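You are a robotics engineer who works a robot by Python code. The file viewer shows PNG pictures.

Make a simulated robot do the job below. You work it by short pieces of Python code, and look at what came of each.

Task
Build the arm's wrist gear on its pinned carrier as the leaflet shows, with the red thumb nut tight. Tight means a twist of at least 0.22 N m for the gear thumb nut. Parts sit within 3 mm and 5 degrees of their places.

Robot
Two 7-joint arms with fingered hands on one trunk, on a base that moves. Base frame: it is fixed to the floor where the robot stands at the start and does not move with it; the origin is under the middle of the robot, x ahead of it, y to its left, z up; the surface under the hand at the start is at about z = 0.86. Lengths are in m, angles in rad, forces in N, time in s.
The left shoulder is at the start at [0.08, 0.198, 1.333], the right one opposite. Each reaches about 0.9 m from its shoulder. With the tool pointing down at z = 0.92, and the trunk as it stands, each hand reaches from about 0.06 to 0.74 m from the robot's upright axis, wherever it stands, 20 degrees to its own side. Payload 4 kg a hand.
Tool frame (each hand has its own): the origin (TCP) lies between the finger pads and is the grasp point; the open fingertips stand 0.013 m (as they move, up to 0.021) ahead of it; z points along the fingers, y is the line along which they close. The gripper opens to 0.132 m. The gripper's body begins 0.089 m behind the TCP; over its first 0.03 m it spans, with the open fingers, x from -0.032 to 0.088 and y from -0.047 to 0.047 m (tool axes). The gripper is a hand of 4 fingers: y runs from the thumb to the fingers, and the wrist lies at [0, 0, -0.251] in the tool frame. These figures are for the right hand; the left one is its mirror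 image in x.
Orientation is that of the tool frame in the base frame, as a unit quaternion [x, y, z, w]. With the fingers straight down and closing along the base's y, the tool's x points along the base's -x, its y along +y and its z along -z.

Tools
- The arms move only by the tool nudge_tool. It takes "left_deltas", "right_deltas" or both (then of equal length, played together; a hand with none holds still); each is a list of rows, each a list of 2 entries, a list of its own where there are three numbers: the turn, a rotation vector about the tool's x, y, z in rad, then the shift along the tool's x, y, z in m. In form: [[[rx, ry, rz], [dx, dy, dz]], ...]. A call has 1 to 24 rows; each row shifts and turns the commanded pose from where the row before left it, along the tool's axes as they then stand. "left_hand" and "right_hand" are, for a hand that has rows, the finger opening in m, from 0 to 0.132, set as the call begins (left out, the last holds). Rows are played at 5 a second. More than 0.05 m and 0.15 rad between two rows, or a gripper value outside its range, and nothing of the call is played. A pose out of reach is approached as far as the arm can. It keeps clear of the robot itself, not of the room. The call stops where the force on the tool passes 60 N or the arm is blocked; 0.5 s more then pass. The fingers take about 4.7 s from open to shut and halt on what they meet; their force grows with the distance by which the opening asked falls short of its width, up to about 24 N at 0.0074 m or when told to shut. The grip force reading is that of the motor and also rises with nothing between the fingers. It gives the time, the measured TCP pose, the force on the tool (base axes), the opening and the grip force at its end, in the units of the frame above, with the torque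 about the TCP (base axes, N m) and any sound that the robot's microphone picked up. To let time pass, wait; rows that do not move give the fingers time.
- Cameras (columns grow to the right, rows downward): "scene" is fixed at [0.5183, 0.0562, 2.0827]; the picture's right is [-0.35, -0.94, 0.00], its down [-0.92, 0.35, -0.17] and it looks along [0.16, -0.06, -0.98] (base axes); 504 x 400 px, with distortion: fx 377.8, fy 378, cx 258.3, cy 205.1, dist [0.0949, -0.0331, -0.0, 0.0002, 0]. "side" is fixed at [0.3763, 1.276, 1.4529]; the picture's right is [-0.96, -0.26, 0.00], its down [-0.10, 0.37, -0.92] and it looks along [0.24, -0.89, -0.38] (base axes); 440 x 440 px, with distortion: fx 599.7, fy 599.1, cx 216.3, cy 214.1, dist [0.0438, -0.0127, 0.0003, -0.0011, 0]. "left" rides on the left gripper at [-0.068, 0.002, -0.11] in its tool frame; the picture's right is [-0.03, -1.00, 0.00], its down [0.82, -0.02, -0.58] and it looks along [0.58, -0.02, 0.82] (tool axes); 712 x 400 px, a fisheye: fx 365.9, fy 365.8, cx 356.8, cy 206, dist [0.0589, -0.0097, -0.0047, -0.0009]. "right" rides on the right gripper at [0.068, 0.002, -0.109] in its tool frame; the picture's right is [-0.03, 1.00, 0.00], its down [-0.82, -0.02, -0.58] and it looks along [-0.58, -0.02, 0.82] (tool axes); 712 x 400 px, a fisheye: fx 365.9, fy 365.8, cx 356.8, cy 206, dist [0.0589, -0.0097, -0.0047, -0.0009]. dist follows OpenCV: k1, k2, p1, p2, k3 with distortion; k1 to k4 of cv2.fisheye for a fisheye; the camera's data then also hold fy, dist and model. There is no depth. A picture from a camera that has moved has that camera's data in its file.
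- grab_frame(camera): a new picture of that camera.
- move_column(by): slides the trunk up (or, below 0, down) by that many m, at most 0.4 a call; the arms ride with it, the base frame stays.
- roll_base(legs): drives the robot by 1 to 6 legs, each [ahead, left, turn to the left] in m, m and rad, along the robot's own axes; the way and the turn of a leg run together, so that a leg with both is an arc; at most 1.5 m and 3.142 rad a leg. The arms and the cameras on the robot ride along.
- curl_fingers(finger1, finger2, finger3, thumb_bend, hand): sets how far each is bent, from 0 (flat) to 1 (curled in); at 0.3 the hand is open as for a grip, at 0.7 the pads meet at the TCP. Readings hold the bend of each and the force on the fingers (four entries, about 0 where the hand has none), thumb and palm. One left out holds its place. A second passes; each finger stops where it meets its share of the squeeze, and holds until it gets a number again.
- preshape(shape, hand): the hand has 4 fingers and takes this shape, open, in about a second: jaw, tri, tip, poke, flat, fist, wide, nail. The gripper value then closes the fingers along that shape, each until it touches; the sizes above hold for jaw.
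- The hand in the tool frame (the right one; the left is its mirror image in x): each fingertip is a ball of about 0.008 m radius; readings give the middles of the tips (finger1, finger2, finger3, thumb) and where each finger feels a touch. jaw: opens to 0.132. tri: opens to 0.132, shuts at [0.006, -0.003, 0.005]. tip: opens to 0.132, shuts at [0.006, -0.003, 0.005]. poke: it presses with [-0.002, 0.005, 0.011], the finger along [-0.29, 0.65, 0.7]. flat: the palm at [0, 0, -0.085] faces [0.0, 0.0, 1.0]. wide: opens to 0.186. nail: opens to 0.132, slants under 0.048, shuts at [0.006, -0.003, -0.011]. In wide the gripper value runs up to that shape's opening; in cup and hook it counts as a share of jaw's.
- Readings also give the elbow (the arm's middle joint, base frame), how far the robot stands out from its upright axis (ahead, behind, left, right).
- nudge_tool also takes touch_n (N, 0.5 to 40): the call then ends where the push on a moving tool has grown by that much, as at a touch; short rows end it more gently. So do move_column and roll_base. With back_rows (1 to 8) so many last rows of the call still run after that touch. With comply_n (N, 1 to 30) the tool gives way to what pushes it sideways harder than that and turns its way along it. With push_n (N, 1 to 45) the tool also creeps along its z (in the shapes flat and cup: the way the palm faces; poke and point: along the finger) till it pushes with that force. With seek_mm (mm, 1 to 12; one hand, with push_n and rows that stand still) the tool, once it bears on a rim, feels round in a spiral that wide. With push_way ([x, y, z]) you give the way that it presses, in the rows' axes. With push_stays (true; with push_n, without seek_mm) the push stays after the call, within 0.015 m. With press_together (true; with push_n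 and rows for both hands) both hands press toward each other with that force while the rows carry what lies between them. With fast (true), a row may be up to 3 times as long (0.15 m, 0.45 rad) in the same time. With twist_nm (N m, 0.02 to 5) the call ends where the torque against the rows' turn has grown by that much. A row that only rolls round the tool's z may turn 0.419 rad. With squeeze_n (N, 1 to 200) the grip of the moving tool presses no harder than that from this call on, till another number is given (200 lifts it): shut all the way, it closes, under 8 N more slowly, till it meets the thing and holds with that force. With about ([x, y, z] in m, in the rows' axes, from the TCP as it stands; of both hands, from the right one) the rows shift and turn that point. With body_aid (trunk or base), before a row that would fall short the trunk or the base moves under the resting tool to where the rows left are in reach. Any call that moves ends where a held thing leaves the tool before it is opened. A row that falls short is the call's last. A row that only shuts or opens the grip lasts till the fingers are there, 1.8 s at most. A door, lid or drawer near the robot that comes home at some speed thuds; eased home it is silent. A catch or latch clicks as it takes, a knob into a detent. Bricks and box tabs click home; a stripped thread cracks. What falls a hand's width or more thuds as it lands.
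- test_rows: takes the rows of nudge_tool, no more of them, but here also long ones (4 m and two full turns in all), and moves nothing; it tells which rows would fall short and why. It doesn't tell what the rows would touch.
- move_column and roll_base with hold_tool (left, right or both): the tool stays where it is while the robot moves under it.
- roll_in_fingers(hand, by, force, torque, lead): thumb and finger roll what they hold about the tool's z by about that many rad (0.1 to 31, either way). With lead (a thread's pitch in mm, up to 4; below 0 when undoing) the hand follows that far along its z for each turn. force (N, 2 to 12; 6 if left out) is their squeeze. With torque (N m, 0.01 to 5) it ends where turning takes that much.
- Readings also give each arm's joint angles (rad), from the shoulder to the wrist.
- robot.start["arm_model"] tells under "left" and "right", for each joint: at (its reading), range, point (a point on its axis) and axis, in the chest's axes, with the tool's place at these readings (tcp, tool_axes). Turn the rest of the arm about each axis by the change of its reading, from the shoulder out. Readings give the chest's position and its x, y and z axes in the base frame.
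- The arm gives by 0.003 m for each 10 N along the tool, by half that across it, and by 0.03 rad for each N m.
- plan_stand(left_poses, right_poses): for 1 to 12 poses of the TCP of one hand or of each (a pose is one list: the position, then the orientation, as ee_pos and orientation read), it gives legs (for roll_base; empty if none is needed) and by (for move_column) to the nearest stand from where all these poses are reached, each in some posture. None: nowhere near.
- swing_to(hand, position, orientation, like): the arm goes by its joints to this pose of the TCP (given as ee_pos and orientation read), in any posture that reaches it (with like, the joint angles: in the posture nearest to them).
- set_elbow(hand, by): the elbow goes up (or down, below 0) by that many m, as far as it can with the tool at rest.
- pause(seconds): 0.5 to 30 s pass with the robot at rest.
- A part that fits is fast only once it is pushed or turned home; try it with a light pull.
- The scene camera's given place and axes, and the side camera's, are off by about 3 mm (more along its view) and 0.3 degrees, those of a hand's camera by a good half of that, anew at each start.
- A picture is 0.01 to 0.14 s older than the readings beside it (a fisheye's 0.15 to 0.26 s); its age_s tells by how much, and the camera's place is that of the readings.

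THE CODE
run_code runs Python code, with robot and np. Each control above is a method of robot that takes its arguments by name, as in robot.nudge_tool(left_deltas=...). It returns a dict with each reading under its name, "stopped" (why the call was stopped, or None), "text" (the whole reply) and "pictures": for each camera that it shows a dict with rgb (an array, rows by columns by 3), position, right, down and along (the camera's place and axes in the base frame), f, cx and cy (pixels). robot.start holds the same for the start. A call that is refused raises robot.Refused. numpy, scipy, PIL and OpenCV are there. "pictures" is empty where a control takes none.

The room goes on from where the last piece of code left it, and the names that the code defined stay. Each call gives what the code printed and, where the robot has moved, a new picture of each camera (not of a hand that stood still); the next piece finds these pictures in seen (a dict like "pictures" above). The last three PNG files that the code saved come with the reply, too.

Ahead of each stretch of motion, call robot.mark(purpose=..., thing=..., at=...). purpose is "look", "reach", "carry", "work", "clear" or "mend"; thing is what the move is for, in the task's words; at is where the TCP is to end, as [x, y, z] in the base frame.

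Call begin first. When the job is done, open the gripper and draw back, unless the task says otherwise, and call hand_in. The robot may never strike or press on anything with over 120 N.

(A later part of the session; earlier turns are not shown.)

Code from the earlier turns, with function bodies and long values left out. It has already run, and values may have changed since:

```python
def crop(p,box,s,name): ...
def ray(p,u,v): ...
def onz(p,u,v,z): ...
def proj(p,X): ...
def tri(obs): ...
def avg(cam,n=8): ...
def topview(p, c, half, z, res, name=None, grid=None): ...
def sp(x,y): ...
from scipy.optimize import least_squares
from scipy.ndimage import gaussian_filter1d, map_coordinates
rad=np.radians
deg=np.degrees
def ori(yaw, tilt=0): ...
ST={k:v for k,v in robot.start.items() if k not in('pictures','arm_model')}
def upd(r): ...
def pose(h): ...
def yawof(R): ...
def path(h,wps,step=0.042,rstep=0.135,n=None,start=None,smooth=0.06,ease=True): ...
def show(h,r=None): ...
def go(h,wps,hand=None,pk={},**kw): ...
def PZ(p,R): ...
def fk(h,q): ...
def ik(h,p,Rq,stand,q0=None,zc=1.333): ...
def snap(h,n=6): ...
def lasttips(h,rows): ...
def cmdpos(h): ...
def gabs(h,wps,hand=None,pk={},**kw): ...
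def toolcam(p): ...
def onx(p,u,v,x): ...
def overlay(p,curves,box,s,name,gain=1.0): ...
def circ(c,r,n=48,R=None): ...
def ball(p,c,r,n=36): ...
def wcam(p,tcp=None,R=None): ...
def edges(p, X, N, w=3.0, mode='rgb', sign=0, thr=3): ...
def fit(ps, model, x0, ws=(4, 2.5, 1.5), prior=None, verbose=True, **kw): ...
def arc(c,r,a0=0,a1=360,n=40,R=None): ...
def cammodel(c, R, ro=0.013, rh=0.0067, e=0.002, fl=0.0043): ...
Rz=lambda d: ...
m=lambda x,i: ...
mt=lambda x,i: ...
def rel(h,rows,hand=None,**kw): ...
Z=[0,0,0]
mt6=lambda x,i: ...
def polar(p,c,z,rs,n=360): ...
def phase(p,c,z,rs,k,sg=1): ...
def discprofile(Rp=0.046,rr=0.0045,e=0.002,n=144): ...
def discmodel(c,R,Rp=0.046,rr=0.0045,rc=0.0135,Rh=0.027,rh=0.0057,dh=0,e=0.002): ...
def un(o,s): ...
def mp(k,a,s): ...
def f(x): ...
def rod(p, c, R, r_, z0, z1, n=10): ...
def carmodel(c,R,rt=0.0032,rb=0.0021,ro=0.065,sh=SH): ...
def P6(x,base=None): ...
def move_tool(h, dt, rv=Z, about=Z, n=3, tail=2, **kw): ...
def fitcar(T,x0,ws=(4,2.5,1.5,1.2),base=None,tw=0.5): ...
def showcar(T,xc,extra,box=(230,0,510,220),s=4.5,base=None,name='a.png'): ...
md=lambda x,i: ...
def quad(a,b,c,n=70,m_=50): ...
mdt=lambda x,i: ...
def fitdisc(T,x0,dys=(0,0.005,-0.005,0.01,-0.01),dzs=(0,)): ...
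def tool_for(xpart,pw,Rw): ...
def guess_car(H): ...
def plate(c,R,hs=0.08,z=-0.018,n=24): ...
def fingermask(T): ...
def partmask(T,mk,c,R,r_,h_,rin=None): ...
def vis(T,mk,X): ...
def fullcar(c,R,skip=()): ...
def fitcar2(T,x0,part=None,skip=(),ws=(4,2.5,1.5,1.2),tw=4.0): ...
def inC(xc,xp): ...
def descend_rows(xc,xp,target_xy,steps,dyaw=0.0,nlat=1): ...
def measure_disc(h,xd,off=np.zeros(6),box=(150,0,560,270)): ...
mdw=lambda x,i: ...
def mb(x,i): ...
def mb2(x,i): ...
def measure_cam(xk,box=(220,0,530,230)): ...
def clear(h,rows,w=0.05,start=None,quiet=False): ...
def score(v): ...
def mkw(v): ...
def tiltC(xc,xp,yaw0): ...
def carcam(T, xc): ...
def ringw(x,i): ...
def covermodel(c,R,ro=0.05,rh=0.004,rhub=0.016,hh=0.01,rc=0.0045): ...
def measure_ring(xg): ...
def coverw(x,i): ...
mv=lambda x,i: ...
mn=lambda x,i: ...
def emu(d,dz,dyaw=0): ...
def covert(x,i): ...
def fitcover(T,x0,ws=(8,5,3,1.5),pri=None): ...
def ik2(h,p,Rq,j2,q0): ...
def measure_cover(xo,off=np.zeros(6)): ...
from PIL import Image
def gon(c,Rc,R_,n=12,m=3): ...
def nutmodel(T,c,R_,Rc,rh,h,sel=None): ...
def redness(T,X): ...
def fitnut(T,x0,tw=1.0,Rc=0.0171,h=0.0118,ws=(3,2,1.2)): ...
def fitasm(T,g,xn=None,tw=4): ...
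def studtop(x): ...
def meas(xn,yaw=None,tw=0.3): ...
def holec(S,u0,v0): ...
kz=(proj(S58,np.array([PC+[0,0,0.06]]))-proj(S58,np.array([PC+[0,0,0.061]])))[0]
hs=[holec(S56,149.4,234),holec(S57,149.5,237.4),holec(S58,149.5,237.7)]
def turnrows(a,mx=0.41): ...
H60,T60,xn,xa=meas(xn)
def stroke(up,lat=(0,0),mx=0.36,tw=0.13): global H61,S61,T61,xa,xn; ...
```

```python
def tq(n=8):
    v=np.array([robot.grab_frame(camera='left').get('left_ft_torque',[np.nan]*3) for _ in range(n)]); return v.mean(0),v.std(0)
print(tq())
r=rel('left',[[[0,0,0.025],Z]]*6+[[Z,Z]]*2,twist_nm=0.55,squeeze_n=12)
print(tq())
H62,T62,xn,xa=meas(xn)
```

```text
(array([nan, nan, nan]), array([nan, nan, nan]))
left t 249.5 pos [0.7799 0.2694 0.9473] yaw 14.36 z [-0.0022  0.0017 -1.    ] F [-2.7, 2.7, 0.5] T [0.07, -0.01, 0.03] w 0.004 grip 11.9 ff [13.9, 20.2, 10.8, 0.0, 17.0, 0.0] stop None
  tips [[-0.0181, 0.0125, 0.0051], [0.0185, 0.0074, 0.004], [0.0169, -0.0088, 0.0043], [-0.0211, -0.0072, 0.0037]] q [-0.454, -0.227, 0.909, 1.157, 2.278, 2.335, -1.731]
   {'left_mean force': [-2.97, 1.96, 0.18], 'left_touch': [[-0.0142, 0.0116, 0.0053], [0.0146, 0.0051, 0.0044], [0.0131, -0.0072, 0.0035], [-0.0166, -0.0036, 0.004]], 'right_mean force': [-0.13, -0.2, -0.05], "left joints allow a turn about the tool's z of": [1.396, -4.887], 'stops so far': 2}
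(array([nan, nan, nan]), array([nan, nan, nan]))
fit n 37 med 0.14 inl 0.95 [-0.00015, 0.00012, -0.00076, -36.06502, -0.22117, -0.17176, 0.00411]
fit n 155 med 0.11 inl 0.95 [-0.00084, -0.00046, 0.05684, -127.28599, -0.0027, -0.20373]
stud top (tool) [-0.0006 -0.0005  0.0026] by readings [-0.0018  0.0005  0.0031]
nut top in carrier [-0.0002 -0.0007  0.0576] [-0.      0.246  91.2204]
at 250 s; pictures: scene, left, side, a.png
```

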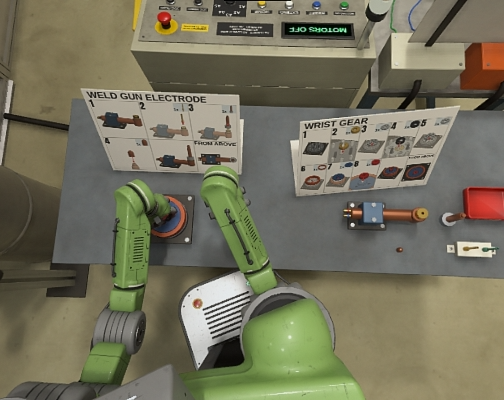

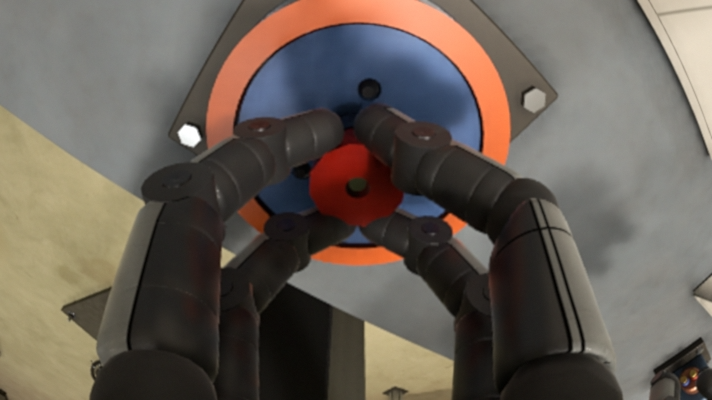

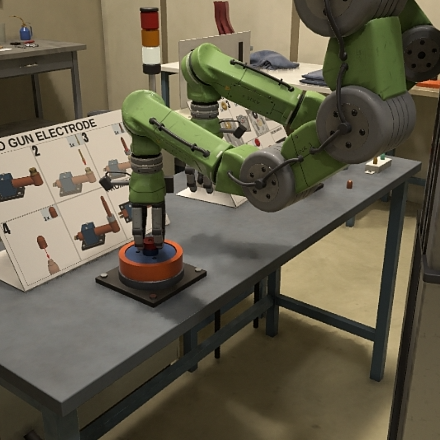

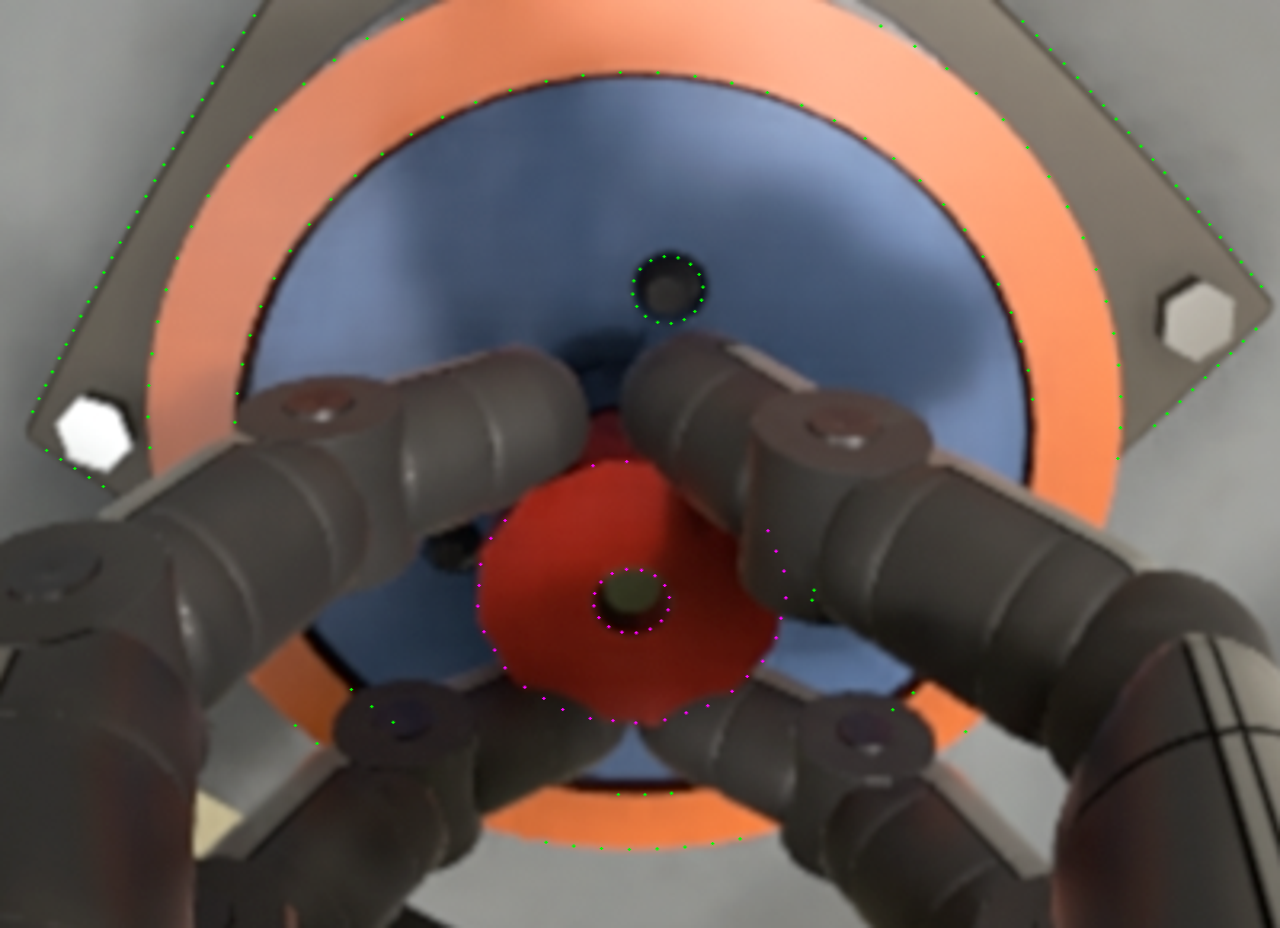

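```python
def rectify(T,x,xa,name=None,s=20):
    c_,_=P6(x); _,R_=P6(xa); g_=np.arange(-22,22,1/s*1.6)*1e-3; U,V=np.meshgrid(g_,-g_)
    uv=proj(T,c_+R_.apply(np.c_[U.ravel(),V.ravel(),0*U.ravel()])); im=T['f32']
    o=np.stack([map_coordinates(im[...,k],[uv[:,1],uv[:,0]],order=3).reshape(U.shape) for k in range(3)],-1)
    return (255*(np.clip(o,0,255)/255)**0.65).astype(np.uint8)
def nutyaw(T,x,xa):
    # radius of the red top face by angle in the carrier's frame; phase of its 12-fold wave
    c_,_=P6(x); _,R_=P6(xa); a=rad(np.arange(0,360,1.5)); rr=np.arange(0.0145,0.0195,0.00005)
    D=R_.apply(np.c_[np.cos(a),np.sin(a),0*a]); X=c_+D[:,None]*rr[None,:,None]; uv=proj(T,X.reshape(-1,3)); im=T['f32'][...,0]-T['f32'][...,1]
    I=map_coordinates(im,[uv[:,1],uv[:,0]],order=3).reshape(len(a),-1); G=-gaussian_filter1d(I,4,axis=1,order=1); rd=rr[G.argmax(1)]
    ta=abs(deg(np.arctan2(D[:,1],D[:,0]))); ok=(abs(rd-0.0168)<0.0007)&((ta<100)|(ta>165))
    A=np.c_[np.ones_like(a),np.cos(a),np.sin(a),np.cos(2*a),np.sin(2*a),np.cos(12*a),np.sin(12*a)][ok]
    p=least_squares(lambda p:A@p-rd[ok]*1e3,np.r_[16.8,np.zeros(6)],loss='cauchy',f_scale=0.1).x
    return round(float(deg(np.arctan2(-p[6],-p[5]))/12%30),1),round(float(np.hypot(p[5],p[6])),3),int(ok.sum())
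xn61=fitnut(T61,xn); xa61=fitasm(T61,guess_car(H61),xn61)
print(nutyaw(T61,xn61,xa61),nutyaw(T62,xn,xa))
Image.fromarray(np.hstack([rectify(T61,xn61,xa61),rectify(T62,xn,xa)])).save('a.png')
```

```text
fit n 41 med 0.15 inl 0.80 [5e-05, 5e-05, -2e-05, -41.18554, -0.16983, -0.12226, 0.00425]
fit n 149 med 0.11 inl 0.95 [-0.0007, -0.00059, 0.05711, -135.22062, 0.10704, -0.12545]
(2.7, 0.178, 125) (2.6, 0.194, 103)
at 250 s; pictures: a.png
```

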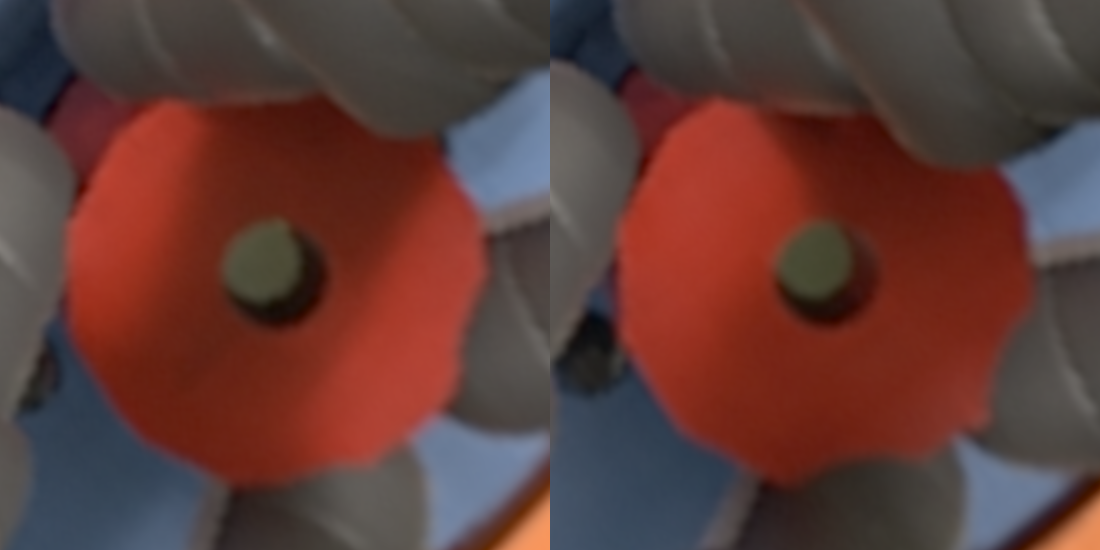

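```python
r=rel('left',[[[0,0,0.025],Z]]*20+[[Z,Z]]*2,twist_nm=0.30)
H63,T63,xn,xa=meas(xn,yaw=guess_car(snap('left',1))[3]+92.6); print(nutyaw(T63,xn,xa)); print([l for l in r['text'].split('\n') if 'sound' in l.lower() or 'heard' in l.lower()])
```

```text
left t 254.2 pos [0.7794 0.2698 0.9444] yaw -4.93 z [-0.0118  0.0045 -0.9999] F [-1.0, 3.2, -0.5] T [0.0, -0.03, 0.13] w 0.0021 grip 12.2 ff [13.5, 28.3, 9.7, 0.0, 26.3, 0.0] stop stopped in row 16 (left hand): the torque grew by the amount asked; the commanded pose is now the measured one
  tips [[-0.0182, 0.0125, 0.0047], [0.0178, 0.0022, 0.0032], [0.018, -0.0077, 0.003], [-0.0218, -0.0018, 0.0024]] q [-0.454, -0.248, 0.96, 1.108, 2.29, 2.316, -2.054]
   {'left_touch': [[-0.0155, 0.0087, 0.0058], [0.0136, 0.0019, 0.0032], [0.014, -0.0057, 0.0033], [-0.0169, -0.0042, 0.0007]], "left joints allow a turn about the tool's z of": [1.047, -5.236], 'stops so far': 2, 'stopped in row 16 (left hand)': 'the torque grew by the amount asked; the commanded pose is now the measured one'}
fit n 32 med 0.12 inl 0.97 [-0.00142, -7e-05, -0.00249, -19.59875, 0.17749, -0.32098, 0.00414]
fit n 121 med 0.12 inl 0.94 [-0.00215, -0.00056, 0.05595, -107.68841, 0.04837, -0.66153]
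stud top (tool) [-0.0015 -0.0005  0.0018] by readings [-0.0021  0.0007  0.0002]
nut top in carrier [-0.0004 -0.0002  0.0584] [-0.4008  0.0392 88.0902]
(29.4, 0.214, 86)
[]
at 254 s; pictures: scene, left, side, a.png
```

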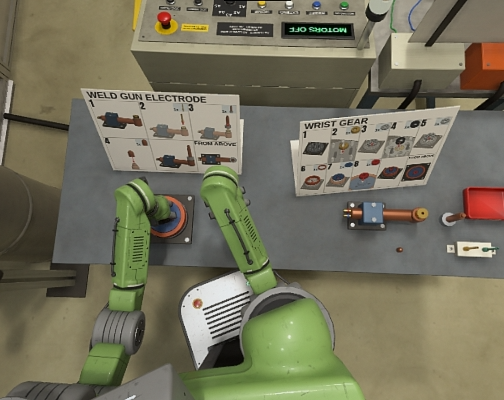

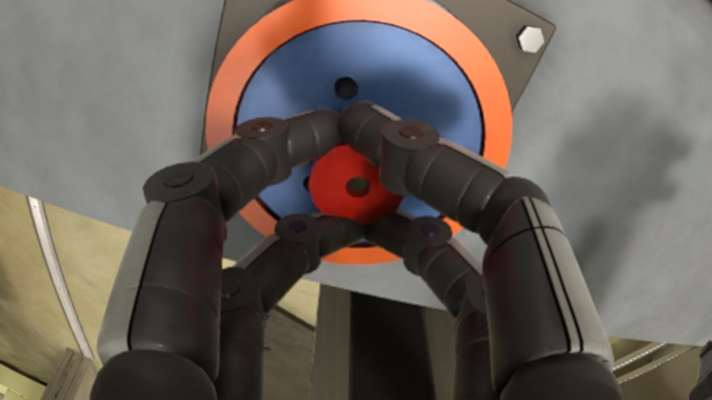

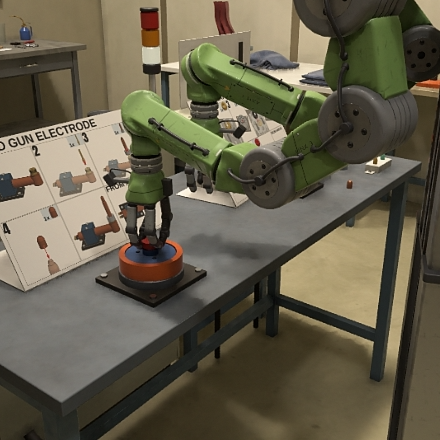

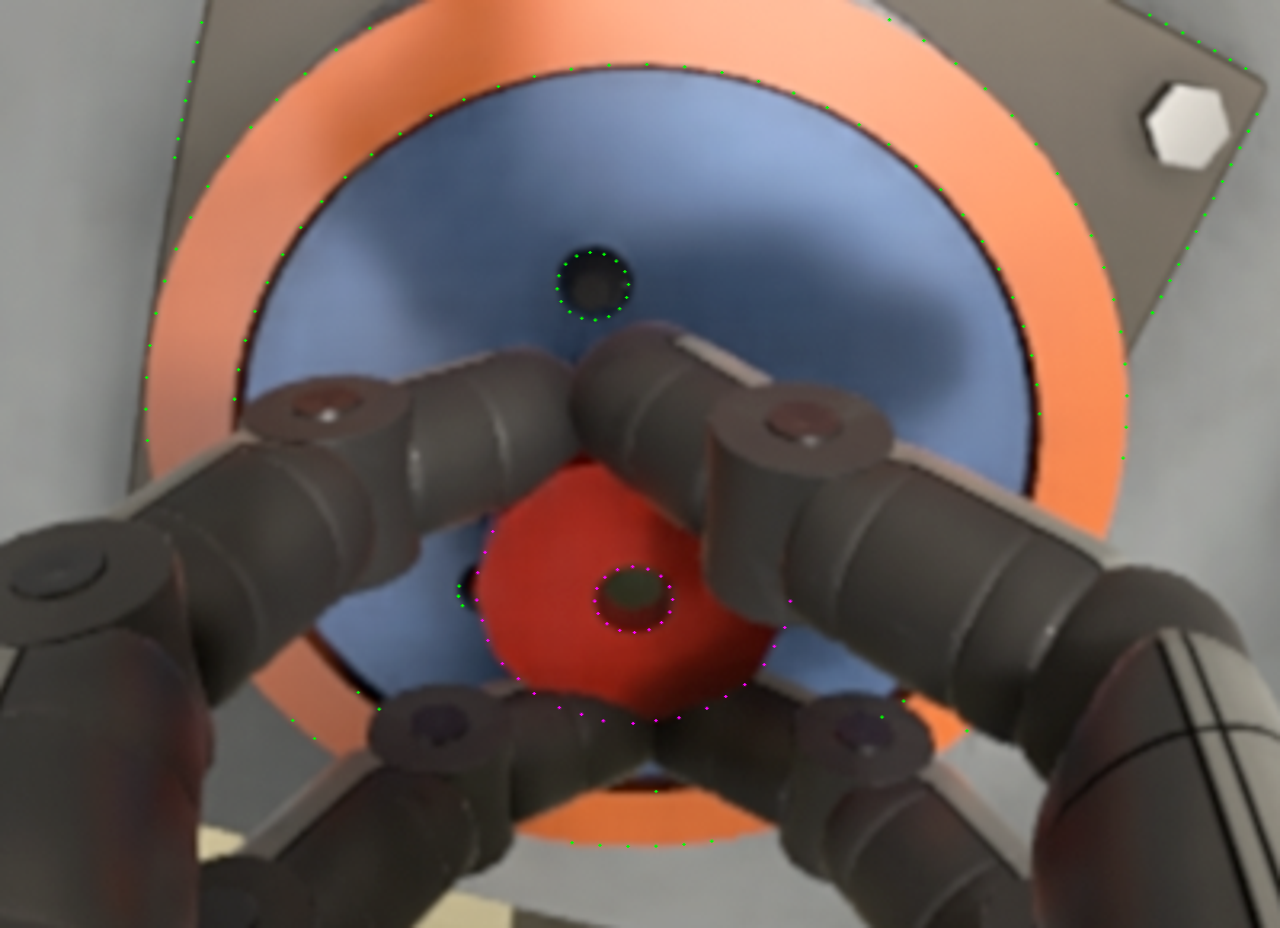

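```python
r=rel('left',[[[0,0,0.02],Z]]*3+[[Z,Z]],twist_nm=0.3)
H64,T64,xn,xa=meas(xn,yaw=guess_car(snap('left',1))[3]+88.5); print(nutyaw(T64,xn,xa)); print(r['text'])
```

```text
left t 255.5 pos [0.7795 0.2699 0.9443] yaw -7.79 z [-0.0157  0.0051 -0.9999] F [-3.3, 1.3, 0.2] T [-0.05, 0.0, 0.35] w 0.0021 grip 12.3 ff [11.5, 31.9, 10.2, 0.1, 27.9, 0.0] stop None
  tips [[-0.0182, 0.0125, 0.0047], [0.018, 0.0021, 0.0021], [0.0183, -0.0091, 0.0028], [-0.0218, -0.0005, 0.0016]] q [-0.452, -0.246, 0.967, 1.096, 2.293, 2.313, -2.107]
   {'left_touch': [[-0.0153, 0.0088, 0.0047], [0.0142, 0.0008, 0.0016], [0.0138, -0.0056, 0.0034], [-0.017, -0.0062, -0.0018]], "left joints allow a turn about the tool's z of": [1.047, -5.411], 'stops so far': 2}
fit n 33 med 0.14 inl 0.97 [-0.00087, -0.00016, -0.00186, -15.94442, 0.02905, -1.21878, 0.00417]
fit n 117 med 0.11 inl 0.93 [-0.00231, -0.00061, 0.05578, -105.01897, 0.0353, -0.90974]
stud top (tool) [-0.0015 -0.0006  0.0016] by readings [-0.0019  0.0007  0.0001]
nut top in carrier [-0.0003 -0.0006  0.0577] [ 0.3015 -0.1627 89.0742]
(28.4, 0.225, 83)
t: 255.5
left_ee_pos: [0.7795, 0.2699, 0.9443]
left_orientation: [0.068, 0.998, 0.002, -0.008]
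left_ft_force: [-3.3, 1.3, 0.2]
left_ft_torque: [-0.05, 0.0, 0.35]
left_width: 0.0021
left_grip_force: 12.3
left_shape: jaw
left_bend: [0.68, 0.73, 0.7, 0.74]
left_finger forces: [11.5, 31.9, 10.2, 0.1, 27.9, 0.0]
left_fingertips: [[-0.0182, 0.0125, 0.0047], [0.018, 0.0021, 0.0021], [0.0183, -0.0091, 0.0028], [-0.0218, -0.0005, 0.0016]]
left_touch: [[-0.0153, 0.0088, 0.0047], [0.0142, 0.0008, 0.0016], [0.0138, -0.0056, 0.0034], [-0.017, -0.0062, -0.0018]]
left_joint angles: [-0.452, -0.246, 0.967, 1.096, 2.293, 2.313, -2.107]
left_elbow: [0.5091, 0.3979, 1.1558]
right_ee_pos: [0.7249, 0.0717, 1.0042]
right_orientation: [0.001, 1.0, 0.0, 0.001]
right_ft_force: [0.1, 0.0, 0.7]
right_ft_torque: [0.0, -0.01, -0.03]
right_width: 0.0373
right_grip_force: 0.1
right_shape: jaw
right_bend: [0.59, 0.59, 0.59, 0.59]
right_finger forces: [0.0, 0.0, 0.0, 0.0, 0.1, 0.0]
right_fingertips: [[0.0177, 0.0255, 0.0055], [-0.018, 0.026, 0.004], [-0.0173, -0.0257, 0.0051], [0.018, -0.0268, 0.0049]]
right_joint angles: [-0.07, -0.724, 1.278, 1.408, 1.038, -2.567, -0.461]
right_elbow: [0.4257, 0.049, 1.1735]
left joints allow a turn about the tool's z of: [1.047, -5.411]
trunk travel left (down, up): [-0.833, 0.007]
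robot x, y, heading: [0.3401, 0.249, -0.003]
stands out: [0.536, 0.275, 0.291, 0.275]
chest position: [0.3406, 0.2473, 1.423]
chest axes: [[1.0, 0.0007, -0.0009], [-0.0007, 1.0, 0.0001], [0.0009, -0.0001, 1.0]]
stops so far: 2
at 256 s; pictures: scene, left, side, a.png
```

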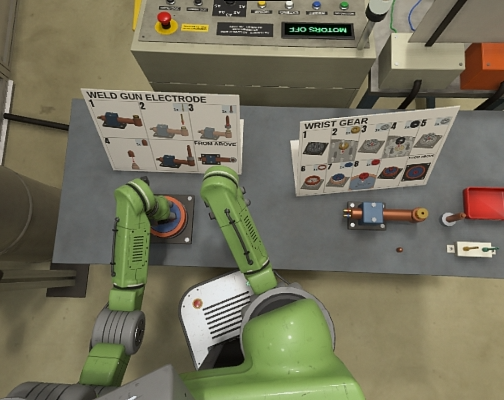

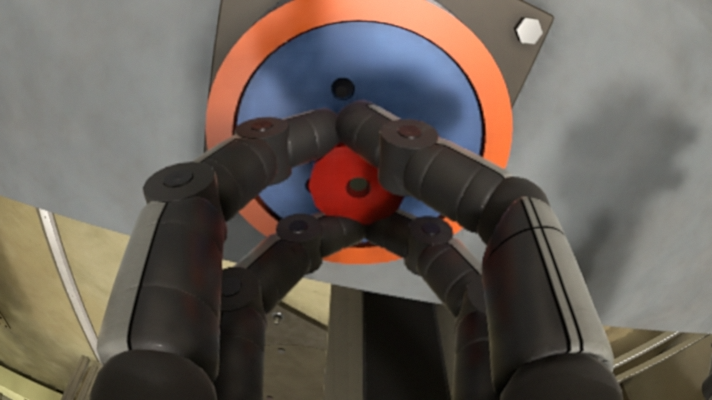

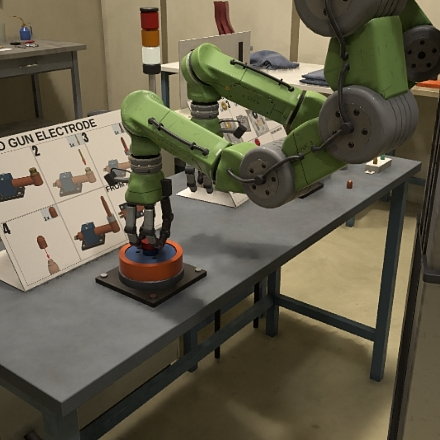

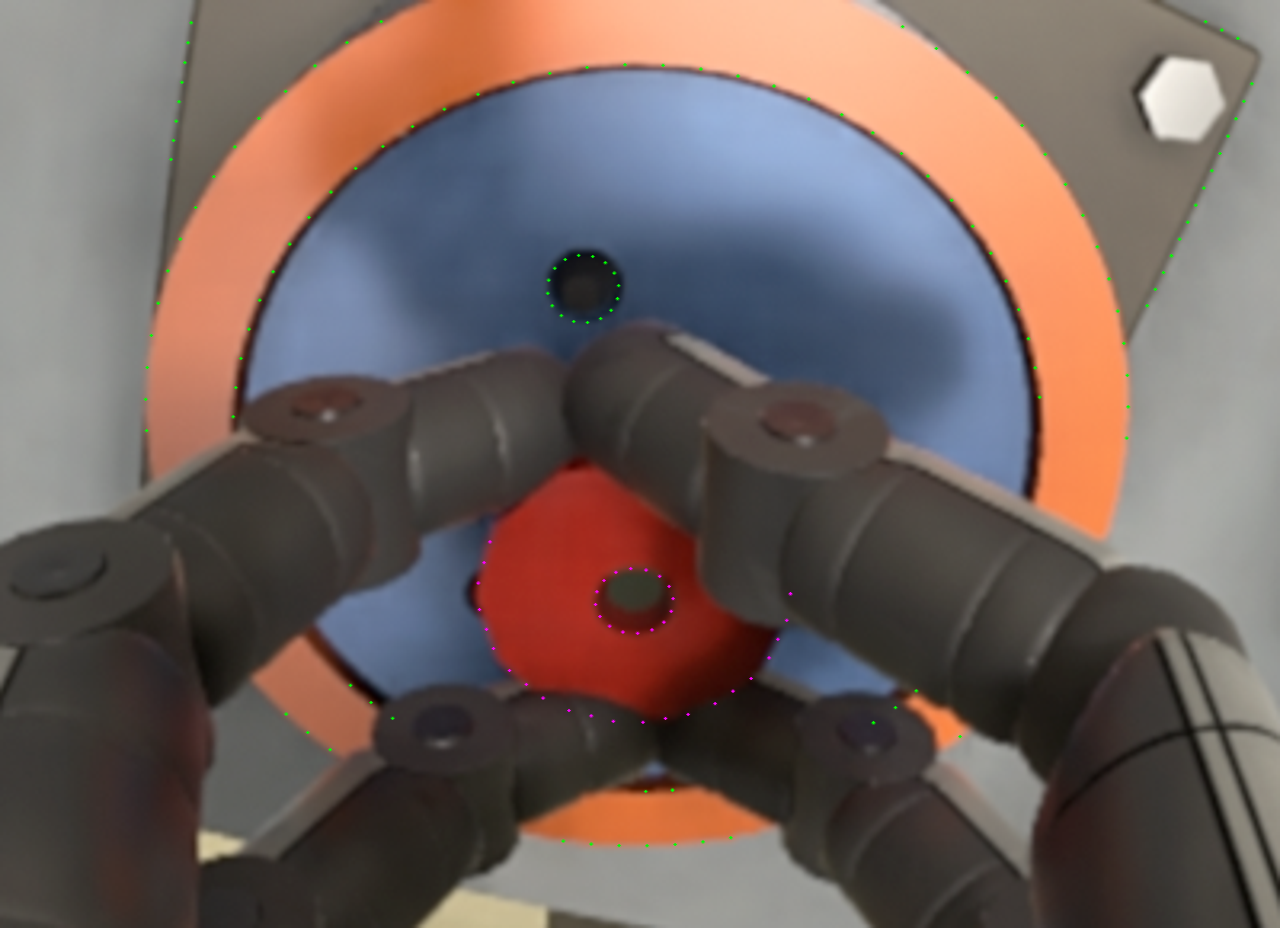

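```python
robot.mark(purpose='clear',thing='red thumb nut',at=[0.775,0.44,1.06])
r=rel('left',[[[0,0,-0.05],Z],[Z,Z],[Z,Z],[Z,Z],[Z,Z],[Z,Z],[Z,Z]],hand=0.04)
H65,T65,xn,xa=meas(xn,yaw=guess_car(snap('left',1))[3]+88.5); print(nutyaw(T65,xn,xa)); print(r['text'][-300:])
```

```text
left t 257.0 pos [0.7804 0.2688 0.9432] yaw -5.84 z [-0.0078  0.0044 -1.    ] F [0.4, 0.5, -0.8] T [0.02, 0.01, -0.01] w 0.0411 grip 0.2 ff [0.0, 0.0, 0.0, 0.1, 0.0, 0.1] stop None
  tips [[-0.0174, 0.0283, 0.0047], [0.0181, 0.0287, 0.0048], [0.0177, -0.0281, 0.0049], [-0.0191, -0.0279, 0.0051]] q [-0.452, -0.251, 0.96, 1.112, 2.297, 2.307, -2.068]
   {'left_mean force': [-0.01, 0.22, -0.05], 'right_mean force': [0.08, 0.03, -0.16], "left joints allow a turn about the tool's z of": [1.047, -5.236], 'stops so far': 2}
fit n 66 med 0.20 inl 0.95 [-0.00063, 4e-05, -0.00261, -18.48247, -0.16743, -1.71281, 0.00418]
fit n 147 med 0.20 inl 0.93 [-0.00125, -0.00031, 0.05581, -107.05191, -0.05396, -0.47899]
stud top (tool) [-0.0008 -0.0004  0.0016] by readings [-0.0009  0.0016 -0.001 ]
nut top in carrier [-0.0004 -0.0002  0.0584] [ 1.2719 -0.5133 88.5658]
(28.3, 0.204, 154)
ol's z of: [1.047, -5.236]
trunk travel left (down, up): [-0.833, 0.007]
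robot x, y, heading: [0.3401, 0.249, -0.003]
stands out: [0.536, 0.275, 0.291, 0.275]
chest position: [0.3423, 0.2464, 1.4225]
chest axes: [[1.0, 0.0007, -0.0015], [-0.0007, 1.0, 0.0005], [0.0015, -0.0005, 1.0]]
stops so far: 2
at 257 s; pictures: scene, left, side, a.png
```

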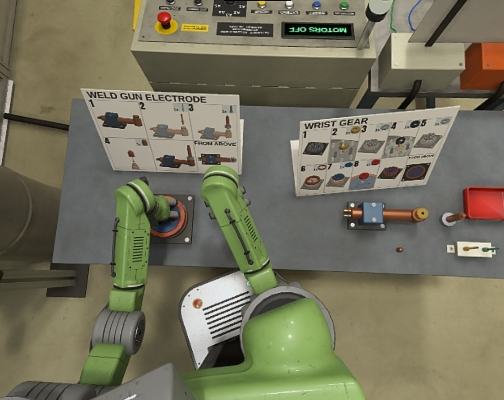

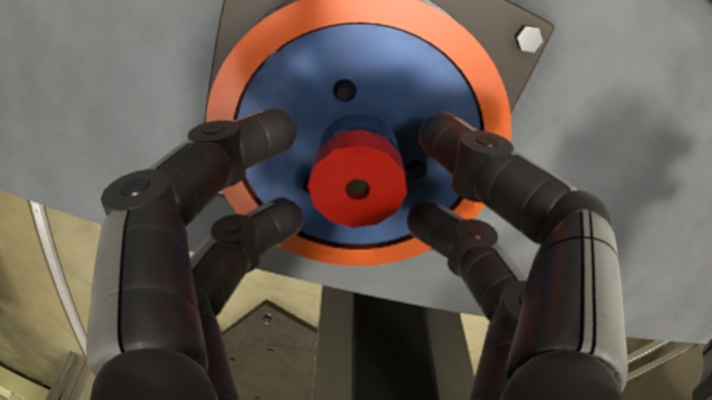

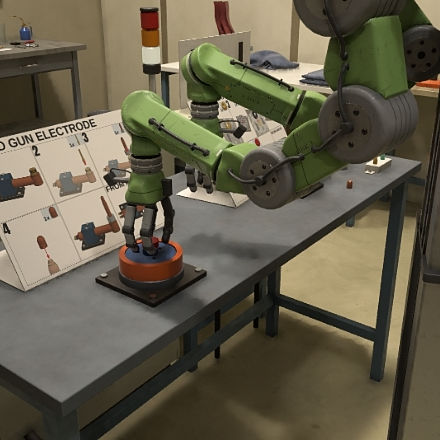

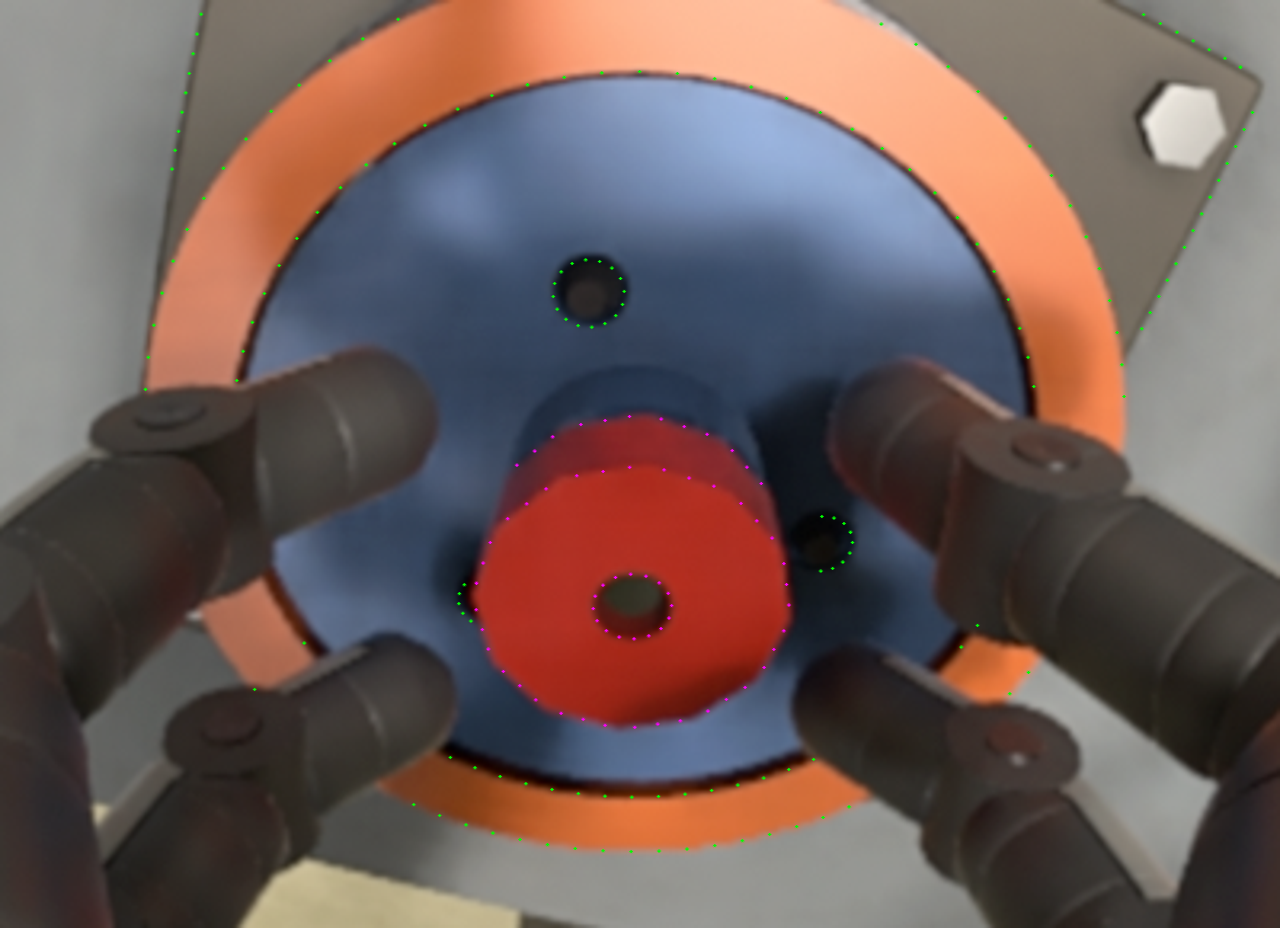

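```python
pl,Rl=pose('left')
rows=path('left',[(pl+[0,0,0.07],Rl),([0.775,0.44,1.06],ori(0))],start=(pl,Rl))
t=robot.test_rows(left_deltas=rows); print(t['text'][:200]); c=clear('left',rows,0.06,(pl,Rl))
assert 'every row is in reach' in t['text'] and c>0.05
r=rel('left',rows+[[Z,Z]],hand=0.06)
HR=snap('right',8); SF=avg('side',8); CF=avg('scene',8)
a=Image.fromarray(HR['rgb']).crop((532,70,712,260)).resize((720,760),Image.LANCZOS); b=Image.fromarray(SF['rgb']).crop((105,215,200,310)).resize((760,760),Image.LANCZOS)
Image.fromarray(np.hstack([np.array(a),np.array(b)])).save('a.png')
s0=robot.start['pictures']['scene']['rgb']
Image.fromarray(np.vstack([s0[70:290,40:504],CF['rgb'][70:290,40:504]])).resize((1392,1320),Image.LANCZOS).save('b.png')
crop(CF,(290,100,465,200),8,'c.png')
```

```text
every row is in reach
left fingertips at the last pose, as now bent (base frame): [[0.792, 0.469, 1.057], [0.756, 0.469, 1.057], [0.756, 0.413, 1.057], [0.793, 0.413, 1.057]]
147fi 167fi 186fi 205fi 224fi 243fi 253fi
left t 259.0 pos [0.7748 0.4416 1.0603] yaw -0.11 z [-0.006  0.    -1.   ] F [0.9, 0.0, 0.0] T [-0.02, 0.01, 0.02] w 0.0599 grip 0.1 ff [0.0, 0.0, 0.1, 0.1, 0.0, 0.1] stop None
  tips [[-0.0171, 0.0384, 0.0054], [0.0185, 0.0378, 0.005], [0.0177, -0.0379, 0.0054], [-0.0183, -0.038, 0.0043]] q [-0.012, -0.623, 1.583, 1.023, 2.051, 2.634, -2.653]
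   {"left joints allow a turn about the tool's z of": [0.349, -5.76], 'stops so far': 2}
at 259 s; pictures: scene, left, side, a.png, b.png, c.png
```

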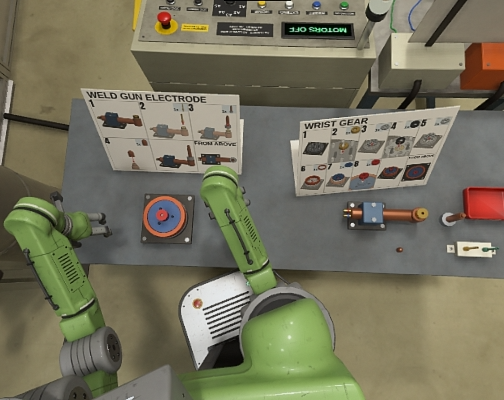

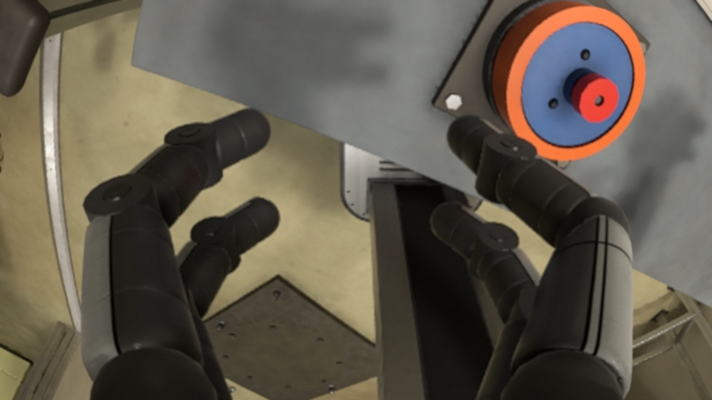

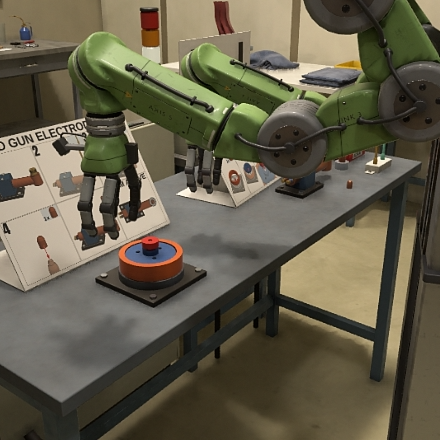

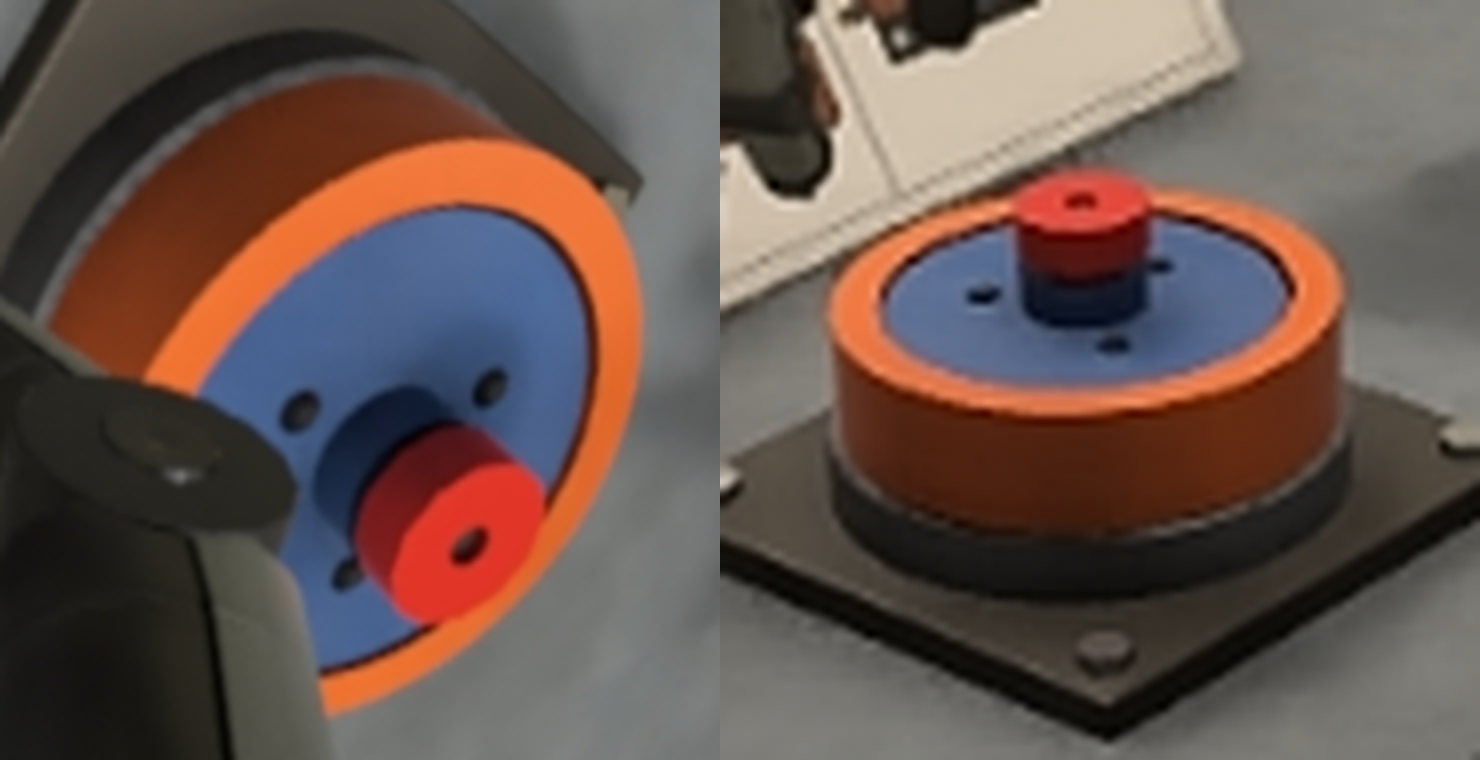

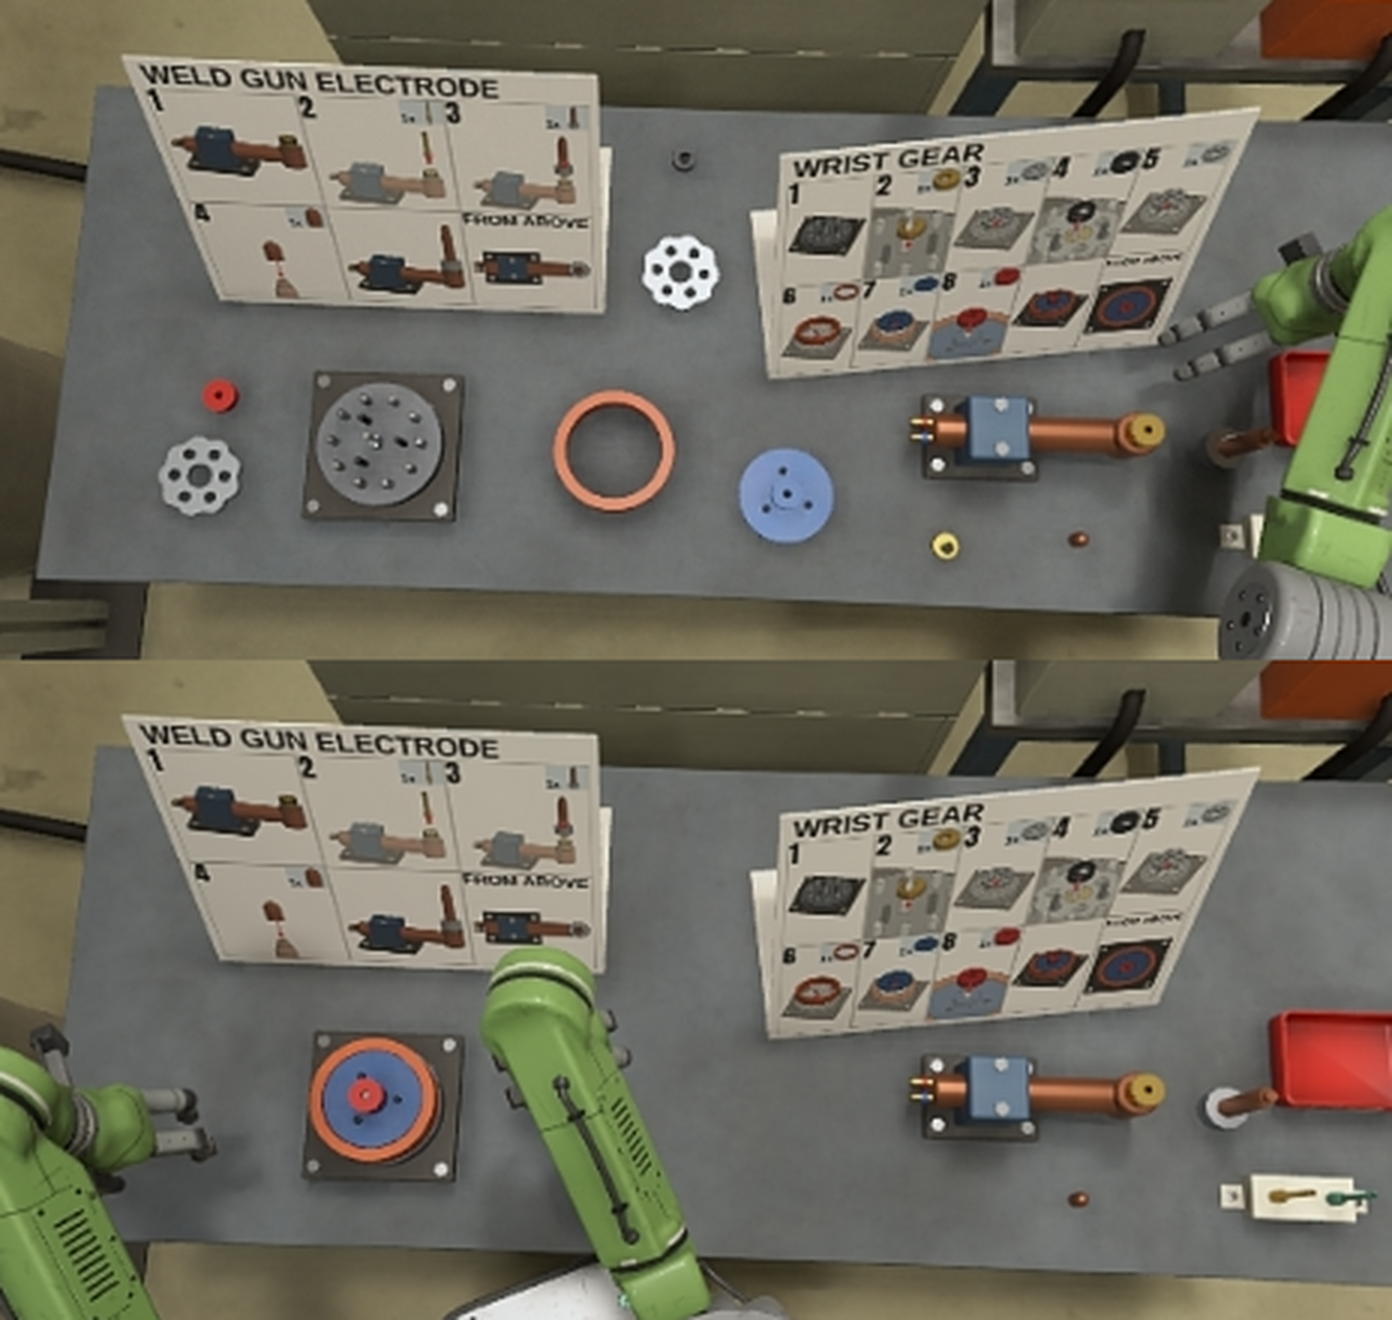

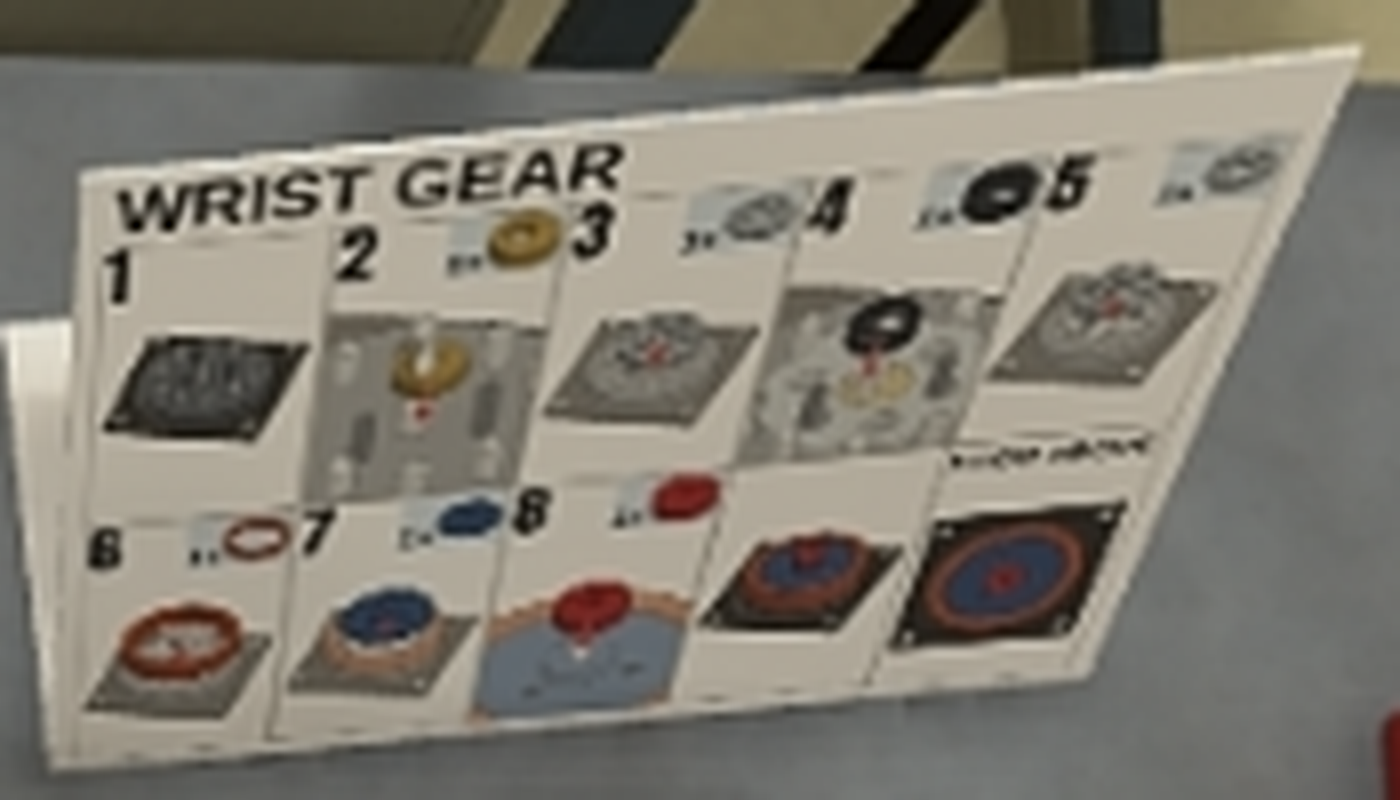

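Request:
hand_in()

```text
Handed in.
```

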